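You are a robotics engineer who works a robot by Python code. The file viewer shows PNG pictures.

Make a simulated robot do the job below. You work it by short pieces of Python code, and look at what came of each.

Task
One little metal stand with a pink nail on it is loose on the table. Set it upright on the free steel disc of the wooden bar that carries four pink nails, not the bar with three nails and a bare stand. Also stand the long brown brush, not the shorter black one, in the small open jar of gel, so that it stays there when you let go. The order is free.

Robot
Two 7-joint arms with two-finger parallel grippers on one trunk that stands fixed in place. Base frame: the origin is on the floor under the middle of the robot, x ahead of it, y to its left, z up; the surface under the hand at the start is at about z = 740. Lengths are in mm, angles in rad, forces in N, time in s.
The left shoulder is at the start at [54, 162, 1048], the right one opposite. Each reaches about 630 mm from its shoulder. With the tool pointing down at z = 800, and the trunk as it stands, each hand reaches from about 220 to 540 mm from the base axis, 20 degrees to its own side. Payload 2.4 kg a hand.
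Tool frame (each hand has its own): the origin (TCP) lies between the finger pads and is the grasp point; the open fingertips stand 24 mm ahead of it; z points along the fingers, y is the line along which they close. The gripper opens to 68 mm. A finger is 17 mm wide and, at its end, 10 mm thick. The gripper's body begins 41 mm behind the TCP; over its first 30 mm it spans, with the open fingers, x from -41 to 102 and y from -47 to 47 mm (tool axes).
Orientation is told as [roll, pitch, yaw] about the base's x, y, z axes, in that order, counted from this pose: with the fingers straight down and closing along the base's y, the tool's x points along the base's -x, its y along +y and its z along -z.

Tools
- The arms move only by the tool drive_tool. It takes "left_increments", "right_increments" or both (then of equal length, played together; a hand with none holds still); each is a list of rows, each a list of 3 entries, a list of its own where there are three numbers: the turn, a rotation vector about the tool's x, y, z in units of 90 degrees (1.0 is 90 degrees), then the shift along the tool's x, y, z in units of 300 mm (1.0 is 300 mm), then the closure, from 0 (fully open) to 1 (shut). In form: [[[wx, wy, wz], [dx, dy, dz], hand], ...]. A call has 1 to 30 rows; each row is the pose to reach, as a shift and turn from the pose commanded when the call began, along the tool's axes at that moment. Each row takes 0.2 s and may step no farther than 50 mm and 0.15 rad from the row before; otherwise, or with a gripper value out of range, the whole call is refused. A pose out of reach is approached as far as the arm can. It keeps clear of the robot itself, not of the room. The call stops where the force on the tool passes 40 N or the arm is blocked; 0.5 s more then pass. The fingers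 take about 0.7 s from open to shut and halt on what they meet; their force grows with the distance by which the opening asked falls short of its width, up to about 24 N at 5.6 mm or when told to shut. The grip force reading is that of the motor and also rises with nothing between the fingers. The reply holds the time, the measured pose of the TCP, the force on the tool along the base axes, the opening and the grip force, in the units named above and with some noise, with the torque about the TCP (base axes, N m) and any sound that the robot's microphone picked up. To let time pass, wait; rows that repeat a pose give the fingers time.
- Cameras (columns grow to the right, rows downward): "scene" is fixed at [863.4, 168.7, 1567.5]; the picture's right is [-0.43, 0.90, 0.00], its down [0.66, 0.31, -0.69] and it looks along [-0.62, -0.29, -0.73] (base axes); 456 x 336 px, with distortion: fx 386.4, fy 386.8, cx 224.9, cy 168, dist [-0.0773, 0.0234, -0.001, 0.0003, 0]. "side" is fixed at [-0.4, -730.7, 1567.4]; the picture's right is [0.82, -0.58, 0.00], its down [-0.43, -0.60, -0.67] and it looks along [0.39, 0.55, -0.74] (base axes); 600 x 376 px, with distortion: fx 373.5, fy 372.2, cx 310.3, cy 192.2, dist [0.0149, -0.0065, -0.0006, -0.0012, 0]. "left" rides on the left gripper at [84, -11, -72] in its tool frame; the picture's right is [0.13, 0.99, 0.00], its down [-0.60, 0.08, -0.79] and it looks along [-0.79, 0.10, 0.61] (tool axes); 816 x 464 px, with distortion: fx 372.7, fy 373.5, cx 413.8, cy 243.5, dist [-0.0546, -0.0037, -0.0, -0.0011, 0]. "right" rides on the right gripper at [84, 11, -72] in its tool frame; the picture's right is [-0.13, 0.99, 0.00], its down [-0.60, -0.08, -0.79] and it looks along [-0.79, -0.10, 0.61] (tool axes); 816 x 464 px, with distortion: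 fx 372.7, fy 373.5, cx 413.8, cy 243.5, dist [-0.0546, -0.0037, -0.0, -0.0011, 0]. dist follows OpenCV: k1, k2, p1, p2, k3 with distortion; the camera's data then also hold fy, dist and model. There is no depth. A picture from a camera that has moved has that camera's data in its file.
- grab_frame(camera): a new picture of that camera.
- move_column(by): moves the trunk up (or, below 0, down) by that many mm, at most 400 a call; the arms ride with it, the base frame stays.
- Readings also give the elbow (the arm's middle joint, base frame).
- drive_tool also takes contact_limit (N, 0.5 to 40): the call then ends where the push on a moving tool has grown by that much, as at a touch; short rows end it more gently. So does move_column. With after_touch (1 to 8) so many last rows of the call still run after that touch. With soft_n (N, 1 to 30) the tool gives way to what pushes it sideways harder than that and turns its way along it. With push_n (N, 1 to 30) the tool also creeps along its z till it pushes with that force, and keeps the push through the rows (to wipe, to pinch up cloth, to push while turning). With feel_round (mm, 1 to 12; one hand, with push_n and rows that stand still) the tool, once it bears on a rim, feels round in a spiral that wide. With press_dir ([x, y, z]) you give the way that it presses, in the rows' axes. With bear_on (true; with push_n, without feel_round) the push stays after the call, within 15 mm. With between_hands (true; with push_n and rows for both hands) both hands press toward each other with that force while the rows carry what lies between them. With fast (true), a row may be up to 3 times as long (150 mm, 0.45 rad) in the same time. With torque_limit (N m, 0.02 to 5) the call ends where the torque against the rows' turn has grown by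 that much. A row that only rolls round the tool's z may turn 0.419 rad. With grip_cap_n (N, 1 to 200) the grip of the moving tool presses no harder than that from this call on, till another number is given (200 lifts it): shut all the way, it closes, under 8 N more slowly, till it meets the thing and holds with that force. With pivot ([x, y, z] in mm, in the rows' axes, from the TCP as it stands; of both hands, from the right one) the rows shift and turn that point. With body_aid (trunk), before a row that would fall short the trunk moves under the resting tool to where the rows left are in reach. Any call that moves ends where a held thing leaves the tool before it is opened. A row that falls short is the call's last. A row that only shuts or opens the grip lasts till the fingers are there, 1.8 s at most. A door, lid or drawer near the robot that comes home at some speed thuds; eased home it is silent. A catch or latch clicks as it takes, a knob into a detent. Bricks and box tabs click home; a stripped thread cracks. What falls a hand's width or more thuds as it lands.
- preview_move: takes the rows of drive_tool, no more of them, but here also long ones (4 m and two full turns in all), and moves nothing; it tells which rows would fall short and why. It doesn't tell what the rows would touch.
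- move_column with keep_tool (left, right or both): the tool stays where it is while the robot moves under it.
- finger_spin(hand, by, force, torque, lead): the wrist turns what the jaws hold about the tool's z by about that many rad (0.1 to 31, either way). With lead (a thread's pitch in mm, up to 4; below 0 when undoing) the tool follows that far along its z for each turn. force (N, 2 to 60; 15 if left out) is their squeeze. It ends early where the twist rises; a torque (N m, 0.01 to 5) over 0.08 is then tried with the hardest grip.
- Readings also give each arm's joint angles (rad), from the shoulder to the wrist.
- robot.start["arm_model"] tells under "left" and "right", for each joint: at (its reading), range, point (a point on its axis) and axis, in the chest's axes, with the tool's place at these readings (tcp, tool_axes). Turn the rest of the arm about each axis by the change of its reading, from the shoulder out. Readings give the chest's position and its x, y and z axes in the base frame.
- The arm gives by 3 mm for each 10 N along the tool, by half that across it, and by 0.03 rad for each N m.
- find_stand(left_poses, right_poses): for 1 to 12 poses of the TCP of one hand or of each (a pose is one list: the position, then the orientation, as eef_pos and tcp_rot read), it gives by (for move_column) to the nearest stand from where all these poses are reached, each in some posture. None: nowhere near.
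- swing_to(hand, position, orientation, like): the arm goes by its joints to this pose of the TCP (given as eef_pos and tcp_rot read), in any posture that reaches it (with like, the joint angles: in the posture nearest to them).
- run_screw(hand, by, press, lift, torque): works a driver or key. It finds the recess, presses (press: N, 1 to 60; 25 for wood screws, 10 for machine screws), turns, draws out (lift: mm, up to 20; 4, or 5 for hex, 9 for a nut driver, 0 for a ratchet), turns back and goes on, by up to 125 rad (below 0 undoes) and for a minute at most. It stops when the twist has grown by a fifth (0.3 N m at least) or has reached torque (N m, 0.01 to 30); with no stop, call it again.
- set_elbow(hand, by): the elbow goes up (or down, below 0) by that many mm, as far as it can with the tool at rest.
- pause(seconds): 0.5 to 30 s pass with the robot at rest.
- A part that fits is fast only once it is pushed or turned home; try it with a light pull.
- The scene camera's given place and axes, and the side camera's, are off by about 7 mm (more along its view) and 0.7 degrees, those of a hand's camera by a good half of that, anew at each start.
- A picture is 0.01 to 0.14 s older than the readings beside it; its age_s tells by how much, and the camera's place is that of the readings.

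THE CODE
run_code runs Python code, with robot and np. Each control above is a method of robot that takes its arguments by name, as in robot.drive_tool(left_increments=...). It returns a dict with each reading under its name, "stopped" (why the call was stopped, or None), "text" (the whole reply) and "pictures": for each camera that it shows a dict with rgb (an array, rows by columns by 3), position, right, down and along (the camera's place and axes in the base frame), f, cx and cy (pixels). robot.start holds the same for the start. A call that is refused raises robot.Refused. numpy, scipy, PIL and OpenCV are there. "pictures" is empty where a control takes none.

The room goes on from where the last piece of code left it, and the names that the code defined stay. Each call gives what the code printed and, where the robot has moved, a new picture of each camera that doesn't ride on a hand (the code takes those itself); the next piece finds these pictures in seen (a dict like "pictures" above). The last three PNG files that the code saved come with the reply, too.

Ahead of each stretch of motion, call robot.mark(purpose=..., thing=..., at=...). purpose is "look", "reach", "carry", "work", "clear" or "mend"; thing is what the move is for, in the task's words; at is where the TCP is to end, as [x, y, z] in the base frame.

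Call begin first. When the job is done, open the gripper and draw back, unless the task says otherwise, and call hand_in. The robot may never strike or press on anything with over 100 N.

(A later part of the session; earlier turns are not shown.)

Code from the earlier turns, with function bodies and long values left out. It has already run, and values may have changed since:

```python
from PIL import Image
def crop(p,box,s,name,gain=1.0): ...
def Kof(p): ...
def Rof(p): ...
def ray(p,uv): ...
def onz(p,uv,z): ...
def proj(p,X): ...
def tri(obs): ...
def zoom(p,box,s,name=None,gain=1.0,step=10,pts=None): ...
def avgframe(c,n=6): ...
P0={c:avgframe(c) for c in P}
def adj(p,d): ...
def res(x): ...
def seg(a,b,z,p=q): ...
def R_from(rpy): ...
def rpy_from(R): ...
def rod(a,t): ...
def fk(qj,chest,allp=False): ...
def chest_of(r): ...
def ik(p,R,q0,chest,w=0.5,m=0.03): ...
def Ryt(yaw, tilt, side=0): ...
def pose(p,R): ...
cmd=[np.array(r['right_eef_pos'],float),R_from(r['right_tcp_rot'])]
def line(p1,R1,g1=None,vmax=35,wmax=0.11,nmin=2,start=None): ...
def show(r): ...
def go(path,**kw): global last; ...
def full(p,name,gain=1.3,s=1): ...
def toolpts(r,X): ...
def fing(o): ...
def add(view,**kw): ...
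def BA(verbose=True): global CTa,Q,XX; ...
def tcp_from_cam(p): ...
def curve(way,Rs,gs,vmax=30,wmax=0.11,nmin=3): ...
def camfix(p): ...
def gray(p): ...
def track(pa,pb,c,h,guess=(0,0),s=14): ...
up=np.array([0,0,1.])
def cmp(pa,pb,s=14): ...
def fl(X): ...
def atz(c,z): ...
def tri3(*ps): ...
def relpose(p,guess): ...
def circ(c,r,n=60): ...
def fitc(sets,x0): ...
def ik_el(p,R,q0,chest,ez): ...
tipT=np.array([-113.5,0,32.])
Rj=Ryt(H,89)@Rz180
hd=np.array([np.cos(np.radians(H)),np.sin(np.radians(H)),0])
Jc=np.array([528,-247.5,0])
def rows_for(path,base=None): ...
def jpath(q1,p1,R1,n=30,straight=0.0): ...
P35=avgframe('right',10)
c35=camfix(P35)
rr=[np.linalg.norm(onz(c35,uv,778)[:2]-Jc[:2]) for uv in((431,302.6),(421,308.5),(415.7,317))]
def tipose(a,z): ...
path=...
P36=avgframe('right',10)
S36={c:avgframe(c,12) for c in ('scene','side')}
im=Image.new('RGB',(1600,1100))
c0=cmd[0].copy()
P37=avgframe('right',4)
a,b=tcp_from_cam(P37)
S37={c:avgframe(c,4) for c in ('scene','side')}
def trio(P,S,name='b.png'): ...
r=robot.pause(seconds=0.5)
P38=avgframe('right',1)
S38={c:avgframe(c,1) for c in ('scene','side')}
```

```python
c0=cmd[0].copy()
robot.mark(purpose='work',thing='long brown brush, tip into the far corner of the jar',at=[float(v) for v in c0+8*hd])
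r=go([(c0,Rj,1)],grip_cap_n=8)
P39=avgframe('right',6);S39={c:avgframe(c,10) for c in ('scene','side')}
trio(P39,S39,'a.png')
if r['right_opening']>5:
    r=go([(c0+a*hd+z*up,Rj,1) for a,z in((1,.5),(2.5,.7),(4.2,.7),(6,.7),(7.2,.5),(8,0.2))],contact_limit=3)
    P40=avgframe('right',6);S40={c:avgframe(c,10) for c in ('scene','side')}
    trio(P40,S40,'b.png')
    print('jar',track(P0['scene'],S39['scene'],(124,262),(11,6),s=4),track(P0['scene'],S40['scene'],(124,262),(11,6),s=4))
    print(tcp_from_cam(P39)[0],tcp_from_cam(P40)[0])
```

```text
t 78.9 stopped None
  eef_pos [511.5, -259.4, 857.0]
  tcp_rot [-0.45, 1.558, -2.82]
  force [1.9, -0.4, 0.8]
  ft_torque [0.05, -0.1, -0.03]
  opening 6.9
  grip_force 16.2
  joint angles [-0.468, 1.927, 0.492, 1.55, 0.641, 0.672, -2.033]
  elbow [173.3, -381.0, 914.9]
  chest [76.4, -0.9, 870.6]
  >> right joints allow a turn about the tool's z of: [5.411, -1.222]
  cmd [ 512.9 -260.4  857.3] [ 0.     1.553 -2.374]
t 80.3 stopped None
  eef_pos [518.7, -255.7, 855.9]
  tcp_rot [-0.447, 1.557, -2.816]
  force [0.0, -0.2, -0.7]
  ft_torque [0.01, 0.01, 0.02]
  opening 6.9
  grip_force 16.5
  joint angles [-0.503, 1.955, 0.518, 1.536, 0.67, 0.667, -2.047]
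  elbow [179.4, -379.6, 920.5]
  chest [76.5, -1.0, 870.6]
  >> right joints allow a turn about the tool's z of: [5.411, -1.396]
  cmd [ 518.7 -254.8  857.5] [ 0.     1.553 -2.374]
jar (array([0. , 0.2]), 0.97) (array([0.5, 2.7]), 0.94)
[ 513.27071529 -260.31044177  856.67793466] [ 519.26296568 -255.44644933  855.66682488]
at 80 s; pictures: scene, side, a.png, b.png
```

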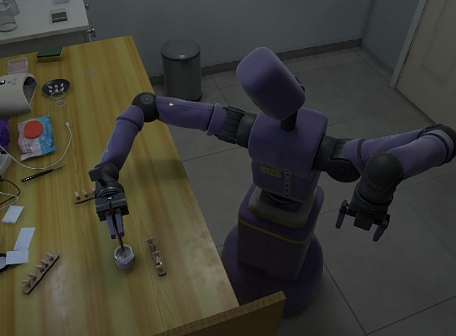

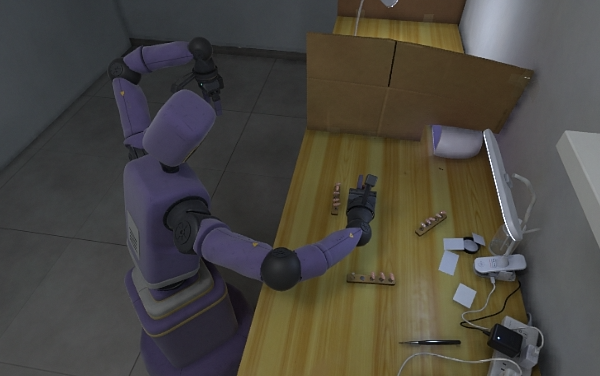

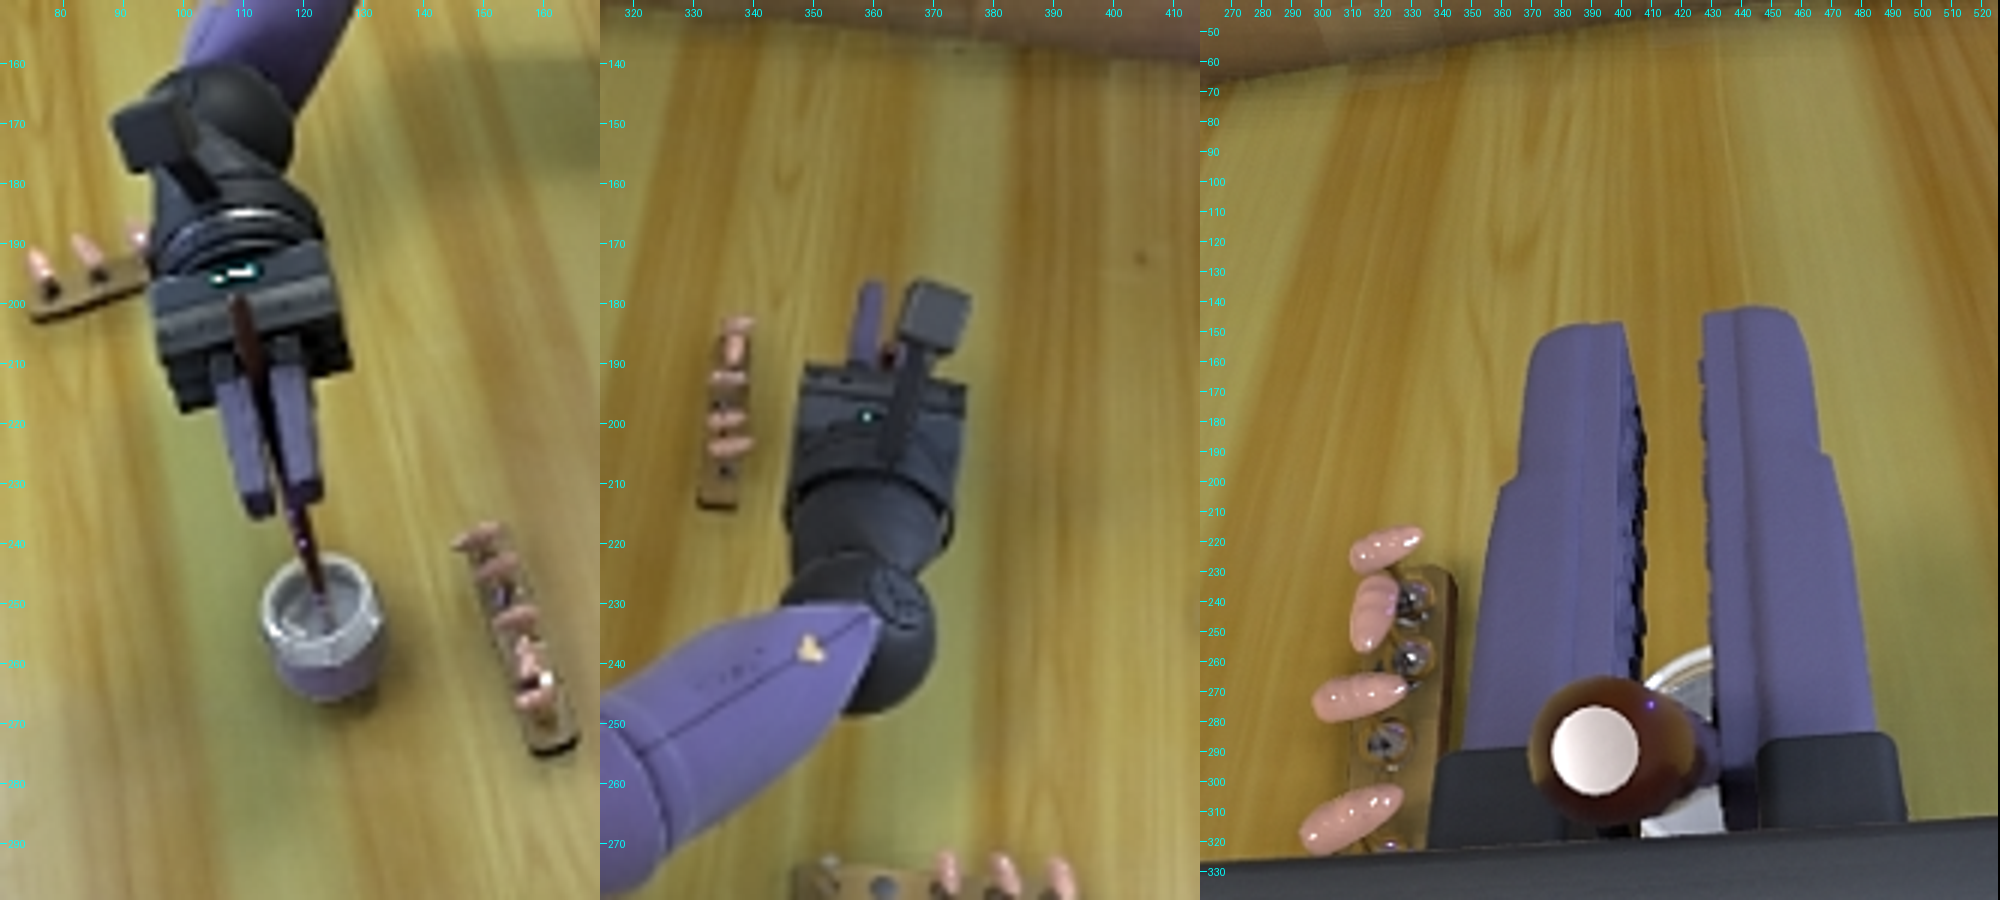

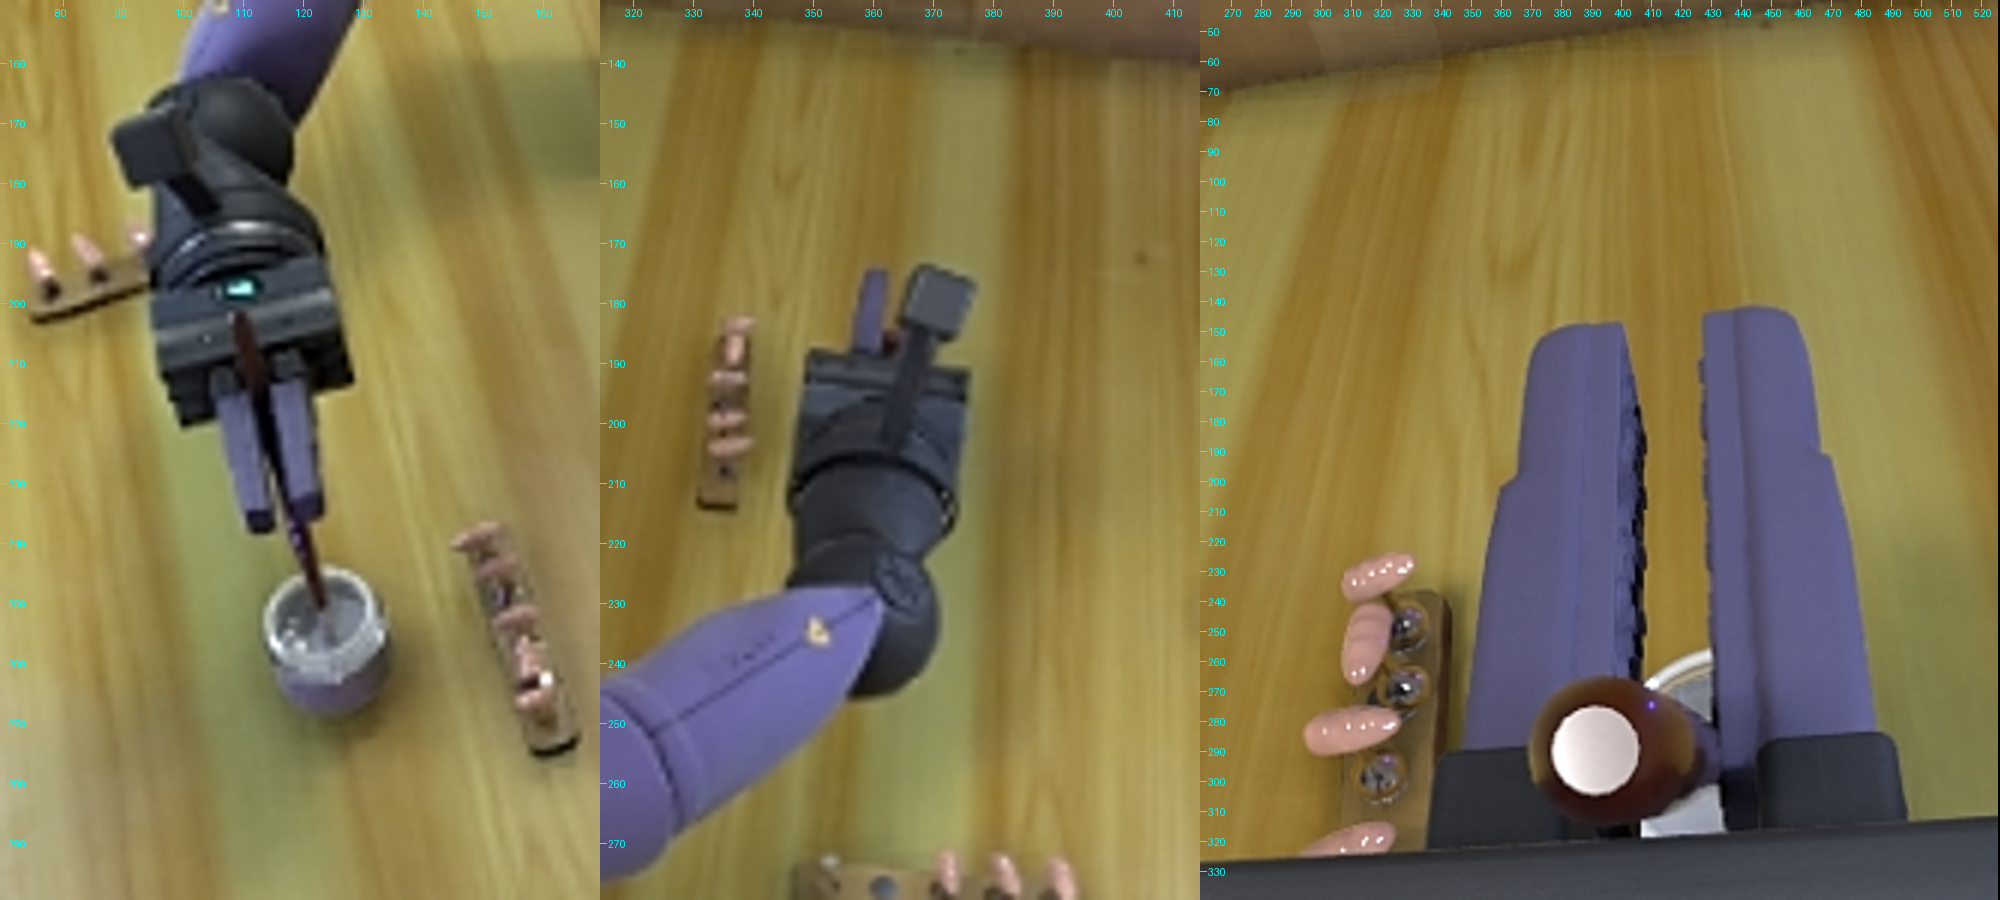

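```python
S40={c:avgframe(c,16) for c in ('scene','side')}
im=Image.new('RGB',(1920,1200))
im.paste(zoom(S36['scene'],(98,195,138,270),16,None,2.0),(0,0));im.paste(zoom(S40['scene'],(98,195,138,270),16,None,2.0),(640,0));im.paste(zoom(P40,(360,245,440,325),8,None,1.6),(1280,0));im.paste(zoom(S40['side'],(345,168,380,203),16,None,1.8),(1280,640));im.save('a.png')
c40=camfix(P40);a,b=tcp_from_cam(P40)
o,d=ray(c40,(391,289.2))
for dep in (48,51,54,57,60):
    B=o+d*dep;dz=B[2]-742.7;hz=np.sqrt(170**2-dz**2);T=B+hz*hd-dz*up
    F=T+(B-T)*41/170;Gp=T+(B-T)*(758.5-742.7)/dz
    print(dep,np.round(b.T@(B-a),1),'lean',round(np.degrees(np.arctan2(hz,dz)),1),'tip from jar centre',round((T-Jc)@hd-7.3,1),'scene butt',np.round(proj(Q['scene'],B)[0],1),'fer',np.round(proj(Q['scene'],F)[0],1),'gel',np.round(proj(Q['scene'],Gp)[0],1),'side',np.round(proj(Q['side'],B)[0],1),'at finger',np.round(proj(c40,B+(T-B)*.17)[0],1))
a,b=tcp_from_cam(P36);T=a+b@tipT;B=a+b@[55.7,0,17];print(np.round(proj(Q['scene'],[B,T+(B-T)*41/170,T+(B-T)*15.8/170]),1))
```

```text
48 [ 41.1   1.1 -46.3] lean 24.6 tip from jar centre 5.9 scene butt [107.9 199.7] fer [121.4 247.9] gel [123.7 256.1] side [364.3 184.5] at finger [416.1 300.6]
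51 [ 38.5   0.6 -44.8] lean 26.6 tip from jar centre 12.7 scene butt [108.4 200.9] fer [122.  249.9] gel [124.4 258.2] side [364.  184.8] at finger [414.9 295.3]
54 [ 36.    0.1 -43.3] lean 28.5 tip from jar centre 19.1 scene butt [109. 202.] fer [122.6 251.8] gel [125.  260.2] side [363.8 185. ] at finger [413.7 290.8]
57 [ 33.4  -0.4 -41.8] lean 30.3 tip from jar centre 25.2 scene butt [109.5 203.2] fer [123.2 253.6] gel [125.5 262. ] side [363.5 185.3] at finger [412.7 286.8]
60 [ 30.9  -0.9 -40.3] lean 31.9 tip from jar centre 30.9 scene butt [110.1 204.3] fer [123.8 255.4] gel [126.1 263.8] side [363.2 185.5] at finger [411.7 283.3]
[[110.4 215.1]
 [122.5 251.2]
 [124.7 257.4]]
at 80 s; pictures: a.png
```

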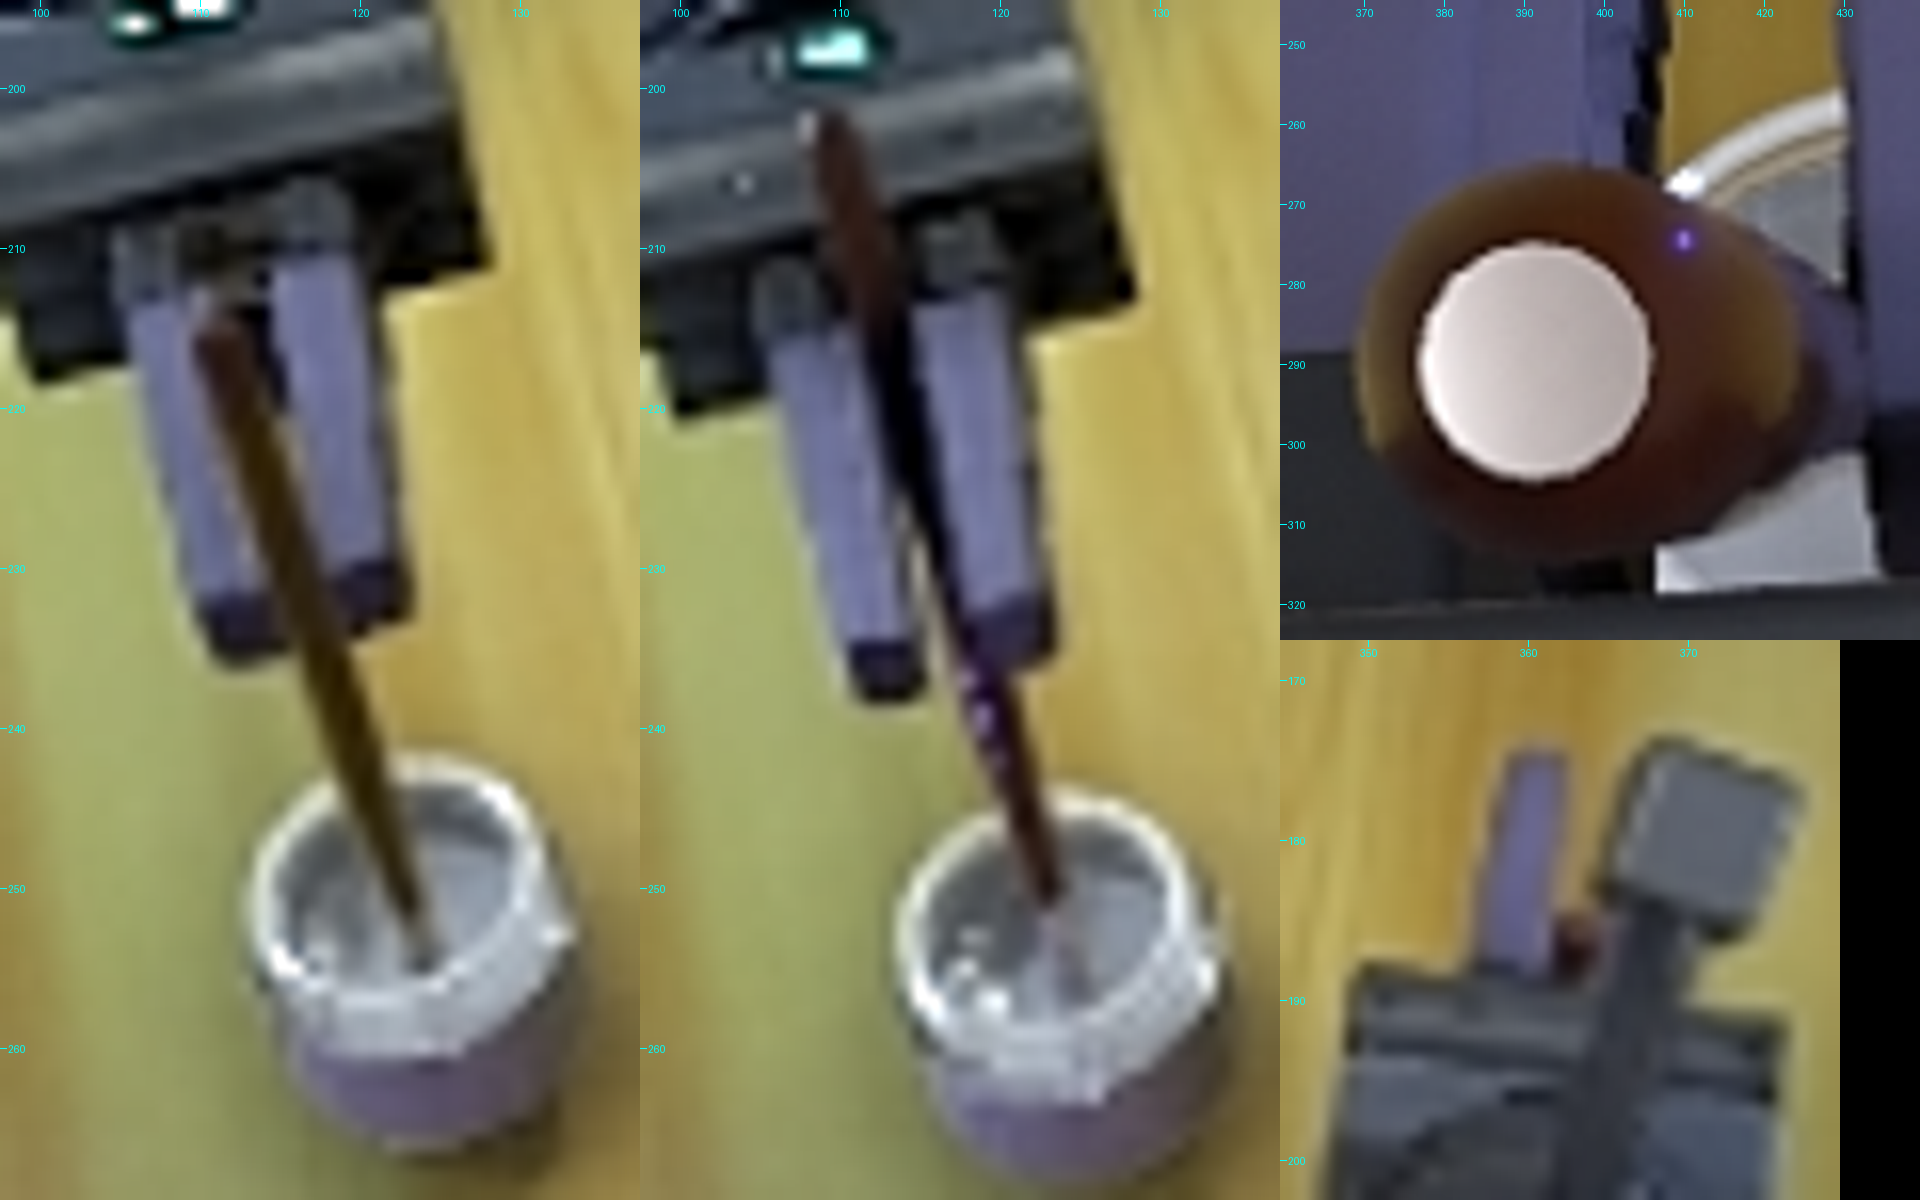

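```python
c0=cmd[0].copy()
robot.mark(purpose='clear',thing='long brown brush, leaning on the rim of the jar',at=[float(v) for v in c0-130*hd+60*up])
path=[(c0,Rj,1-14/68)]+[(c0-a*hd,Rj,1-14/68) for a in (1.5,4.5,9,14,19,24,29,34,39,44,49,54,59,63,66)]
print(robot.preview_move(right_increments=rows_for(path+[(c0-130*hd+60*up,Rj,0)]))['text'])
r=go(path,contact_limit=4)
P41=avgframe('right',2);S41={c:avgframe(c,4) for c in ('scene','side')}
trio(P41,S41,'b.png')
```

```text
every row is in reach
t 84.9 stopped None
  eef_pos [470.6, -299.4, 856.8]
  tcp_rot [0.072, 1.555, -2.3]
  force [0.7, -0.8, -0.4]
  ft_torque [0.02, 0.02, 0.01]
  opening 13.9
  grip_force 0.0
  joint angles [-0.058, 1.702, 0.215, 1.59, 0.264, 0.735, -1.778]
  elbow [128.7, -398.4, 889.9]
  chest [76.1, -1.2, 870.6]
  >> right joints allow a turn about the tool's z of: [5.411, -1.222]
  cmd [ 471.2 -300.7  857.5] [ 0.     1.553 -2.374]
at 85 s; pictures: scene, side, b.png
```

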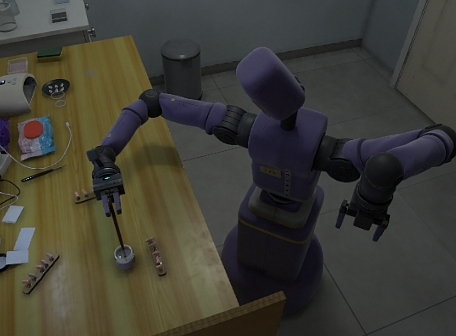

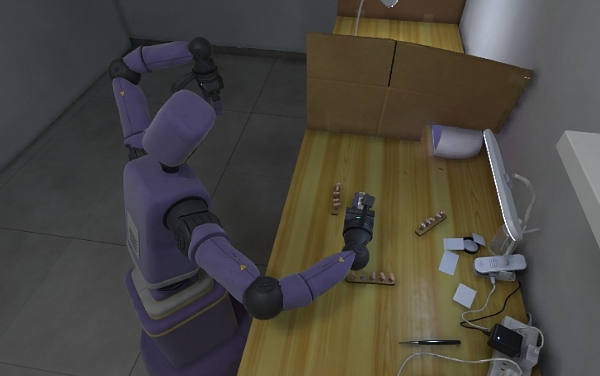

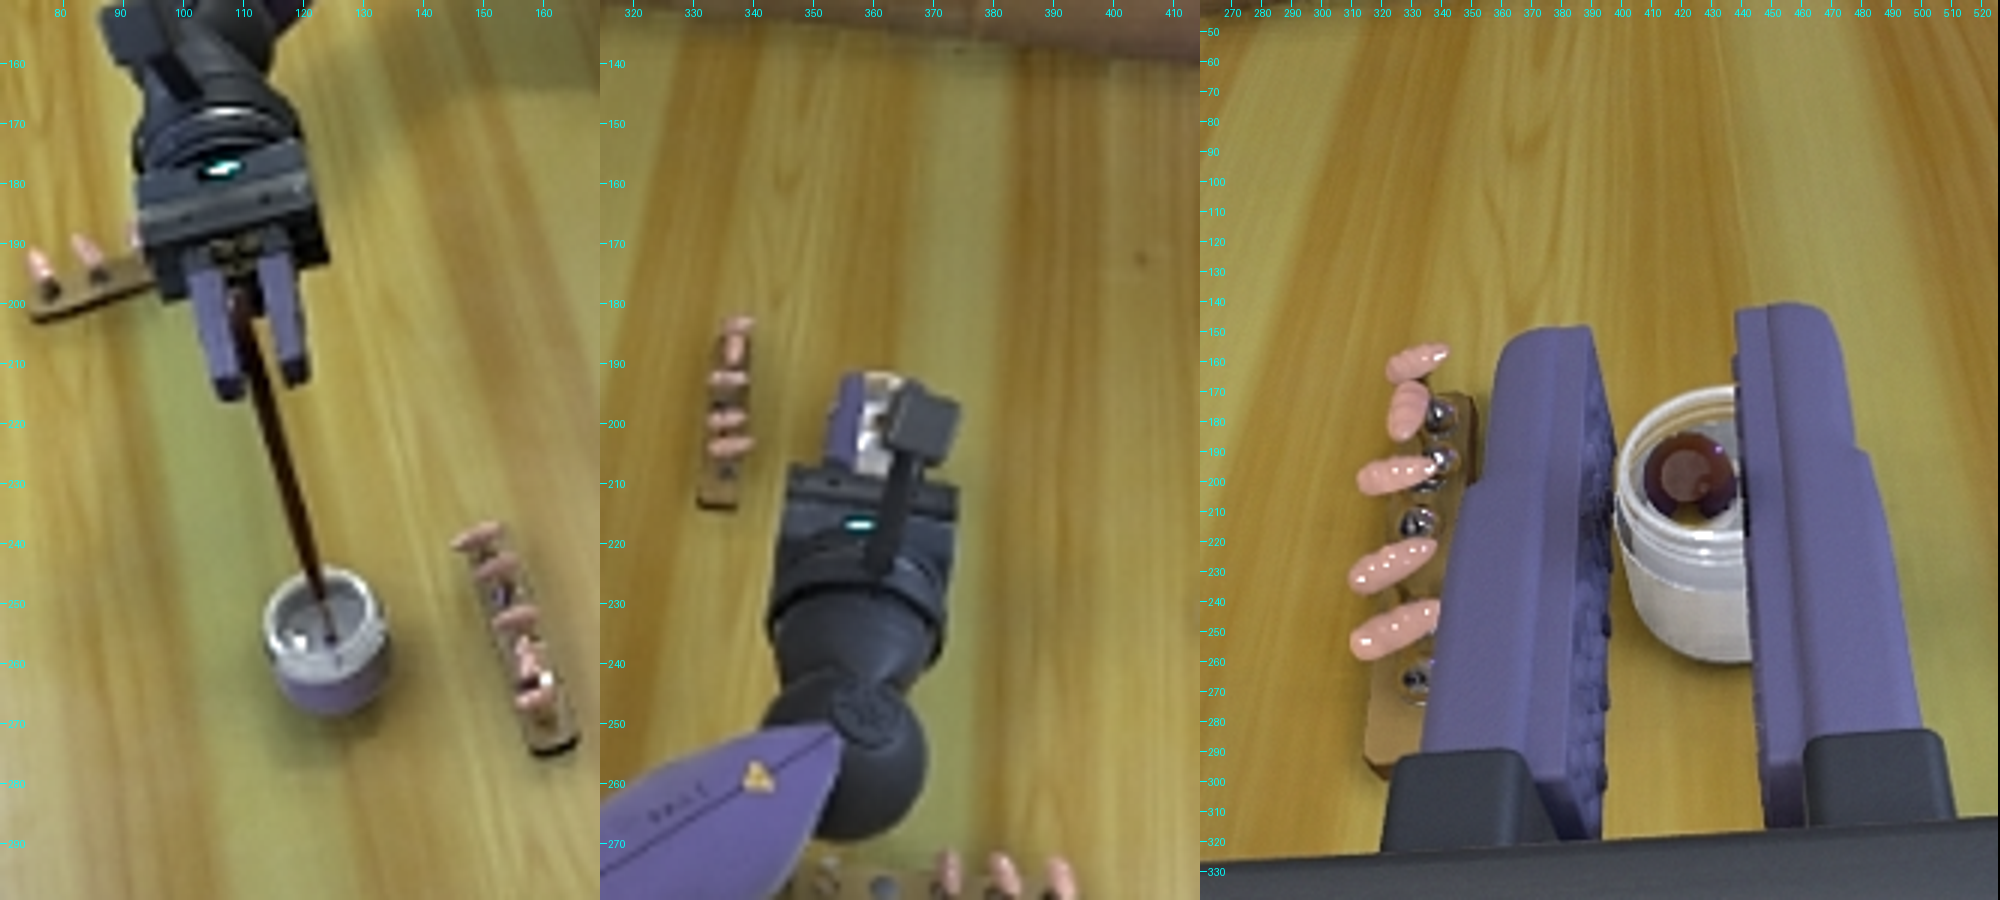

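```python
c0=cmd[0].copy()
end=c0-75*hd+85*up
robot.mark(purpose='clear',thing='long brown brush, standing in the jar of gel',at=[float(v) for v in end])
path=curve([c0-14*hd+1*up,c0-45*hd+22*up,end],[Rj]*3,[0.45,0.05,0],vmax=15)
print(len(path),robot.preview_move(right_increments=rows_for(path))['text'])
r=go(path,grip_cap_n=200)
P42=avgframe('right',8);S42={c:avgframe(c,8) for c in ('scene','side')}
r=robot.pause(seconds=3)
P43=avgframe('right',12);S43={c:avgframe(c,12) for c in ('scene','side')}
full(P43,'a.png',1.3,2)
im=Image.new('RGB',(2000,900));im.paste(zoom(S43['scene'],(70,150,170,300),6,None,1.8),(0,0));im.paste(zoom(S43['side'],(315,130,415,280),6,None,1.5),(600,0))
df=np.clip(128+3*(P43['rgb']-P42['rgb']),0,255);im.paste(zoom(df,(300,130,500,340),4),(1200,0));im.save('b.png')
zoom(P43,(315,150,470,290),8,'c.png',1.6)
```

```text
10 every row is in reach
t 88.0 stopped None
  eef_pos [416.6, -352.9, 941.3]
  tcp_rot [-0.379, 1.558, -2.753]
  force [-0.1, -0.3, 0.3]
  ft_torque [-0.06, -0.01, 0.01]
  opening 68.0
  grip_force 0.1
  joint angles [0.621, 1.977, -0.485, 1.494, 0.438, 1.026, -1.67]
  elbow [85.8, -386.1, 954.1]
  chest [75.4, -0.6, 873.9]
  >> right joints allow a turn about the tool's z of: [5.061, -1.745]
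  cmd [ 417.2 -352.8  942.5] [ 0.     1.553 -2.374]
at 91 s; pictures: scene, side, a.png, b.png, c.png
```

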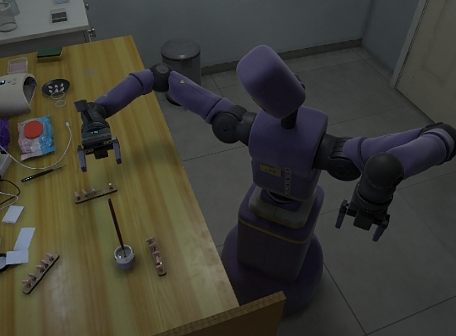

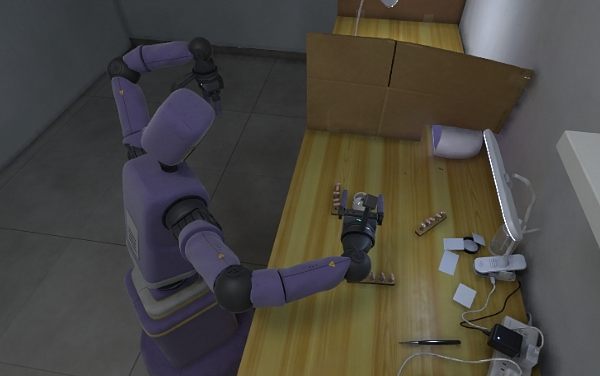

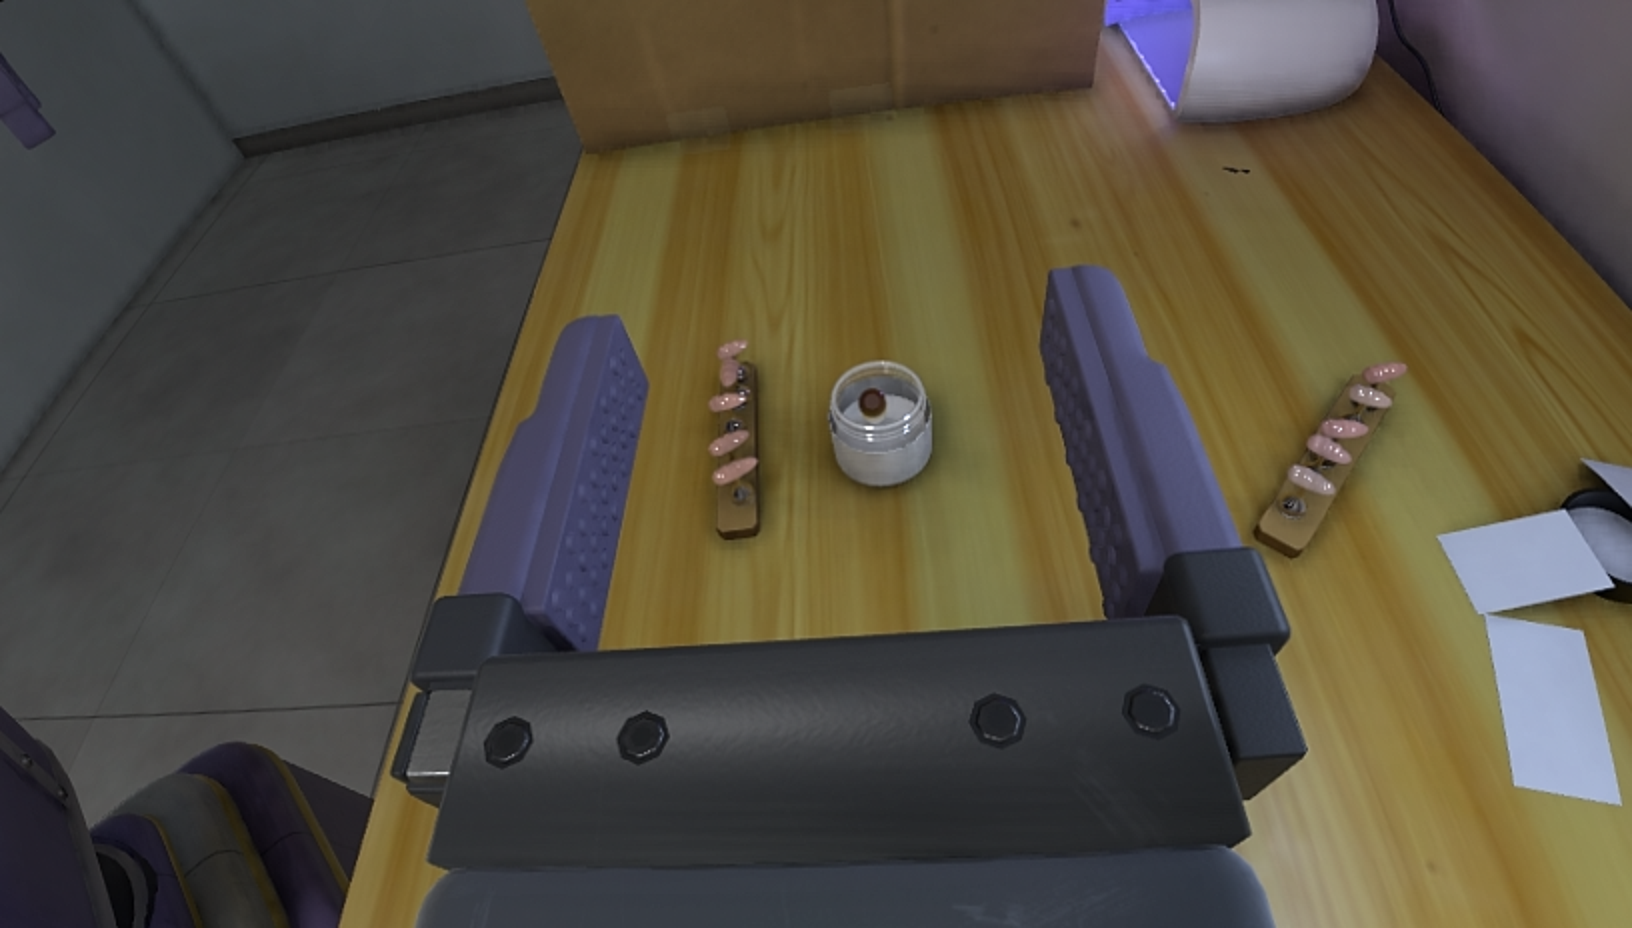

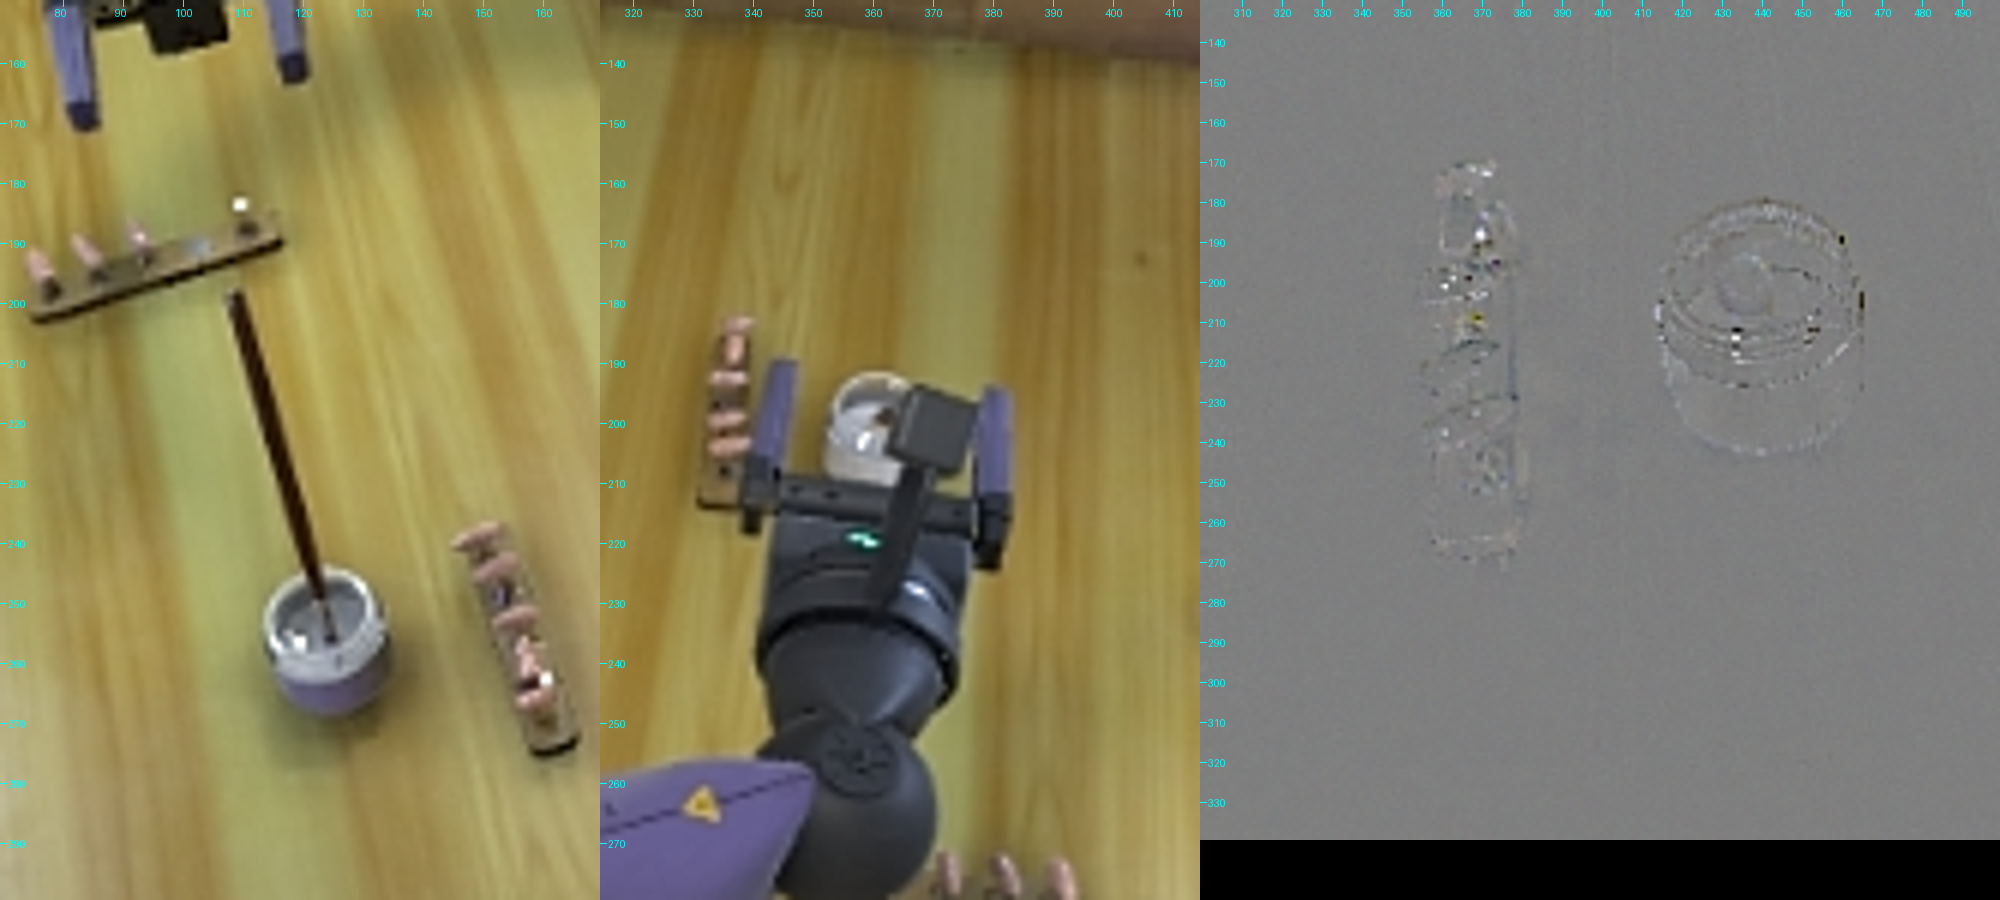

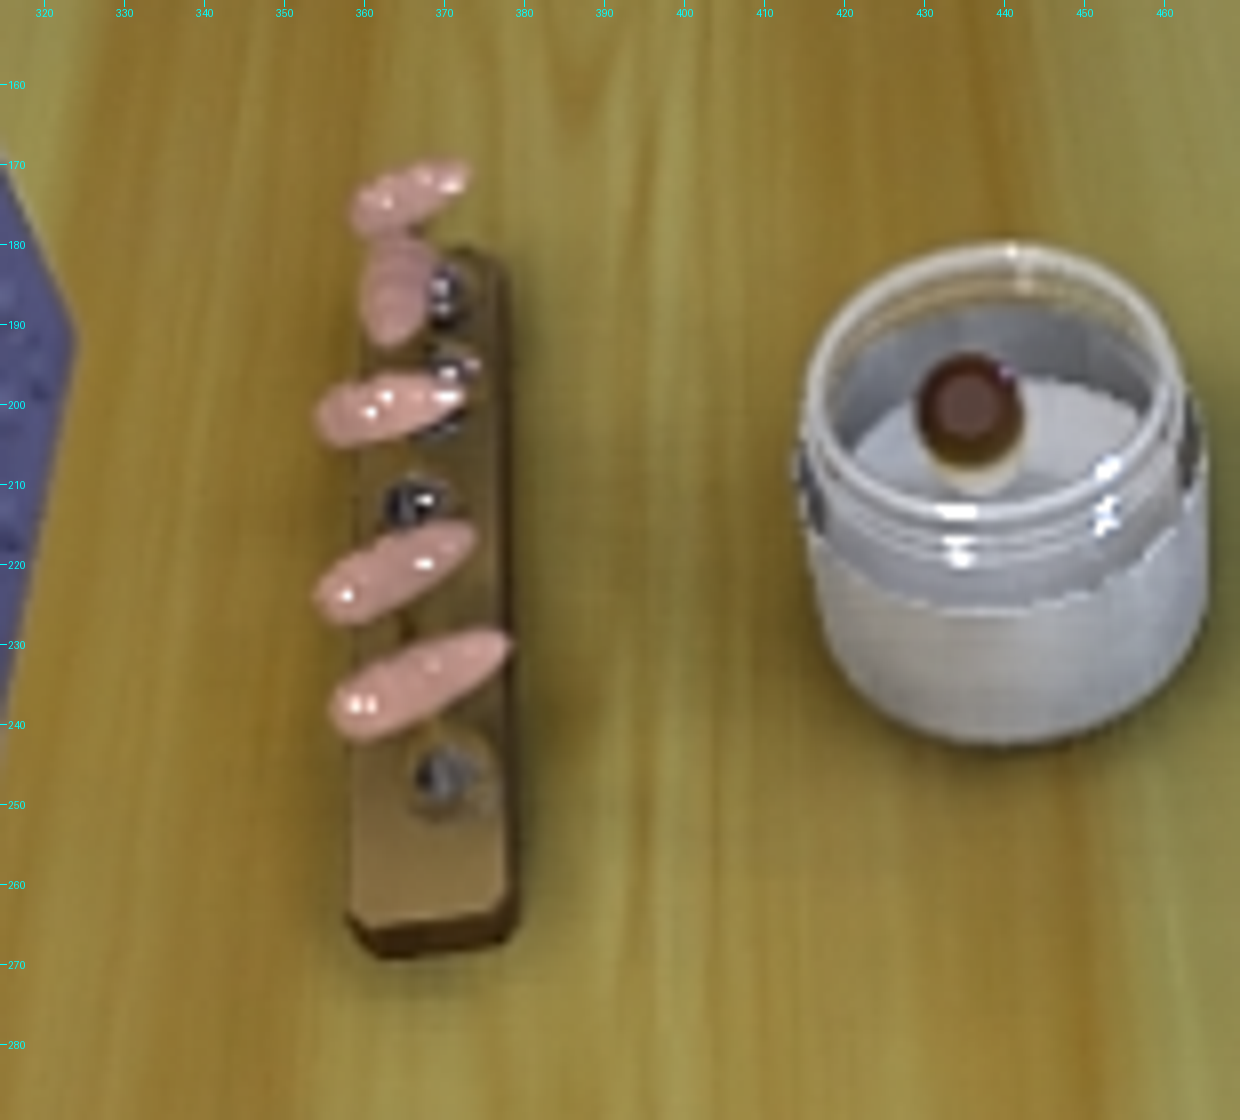

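```python
im=Image.new('RGB',(1560,1170));im.paste(zoom(P36,(288,208,348,298),13,None,2.0),(0,0));im.paste(zoom(P40,(288,218,348,308),13,None,2.0),(780,0));im.save('a.png')
im=Image.new('RGB',(1840,1280));im.paste(zoom(P0['scene'],(0,16,230,336),4,None,1.6,step=50),(0,0));im.paste(zoom(S43['scene'],(0,16,230,336),4,None,1.6,step=50),(920,0));im.save('b.png')
B,e=tri([(camfix(P43),(435.4,200.3)),(Q['scene'],(108.3,198.8))]);print(B,e,'lean',np.degrees(np.arccos((B[2]-742.7)/170)),'hand to butt',np.linalg.norm(B-tcp_from_cam(P43)[0]))
```

```text
[ 470.12388364 -305.93323431  872.02282203] [array([ 1. , -0.2]), array([ 0.2, -0.1])] lean 40.47206818679327 hand to butt 98.03376955915816
at 91 s; pictures: a.png, b.png
```

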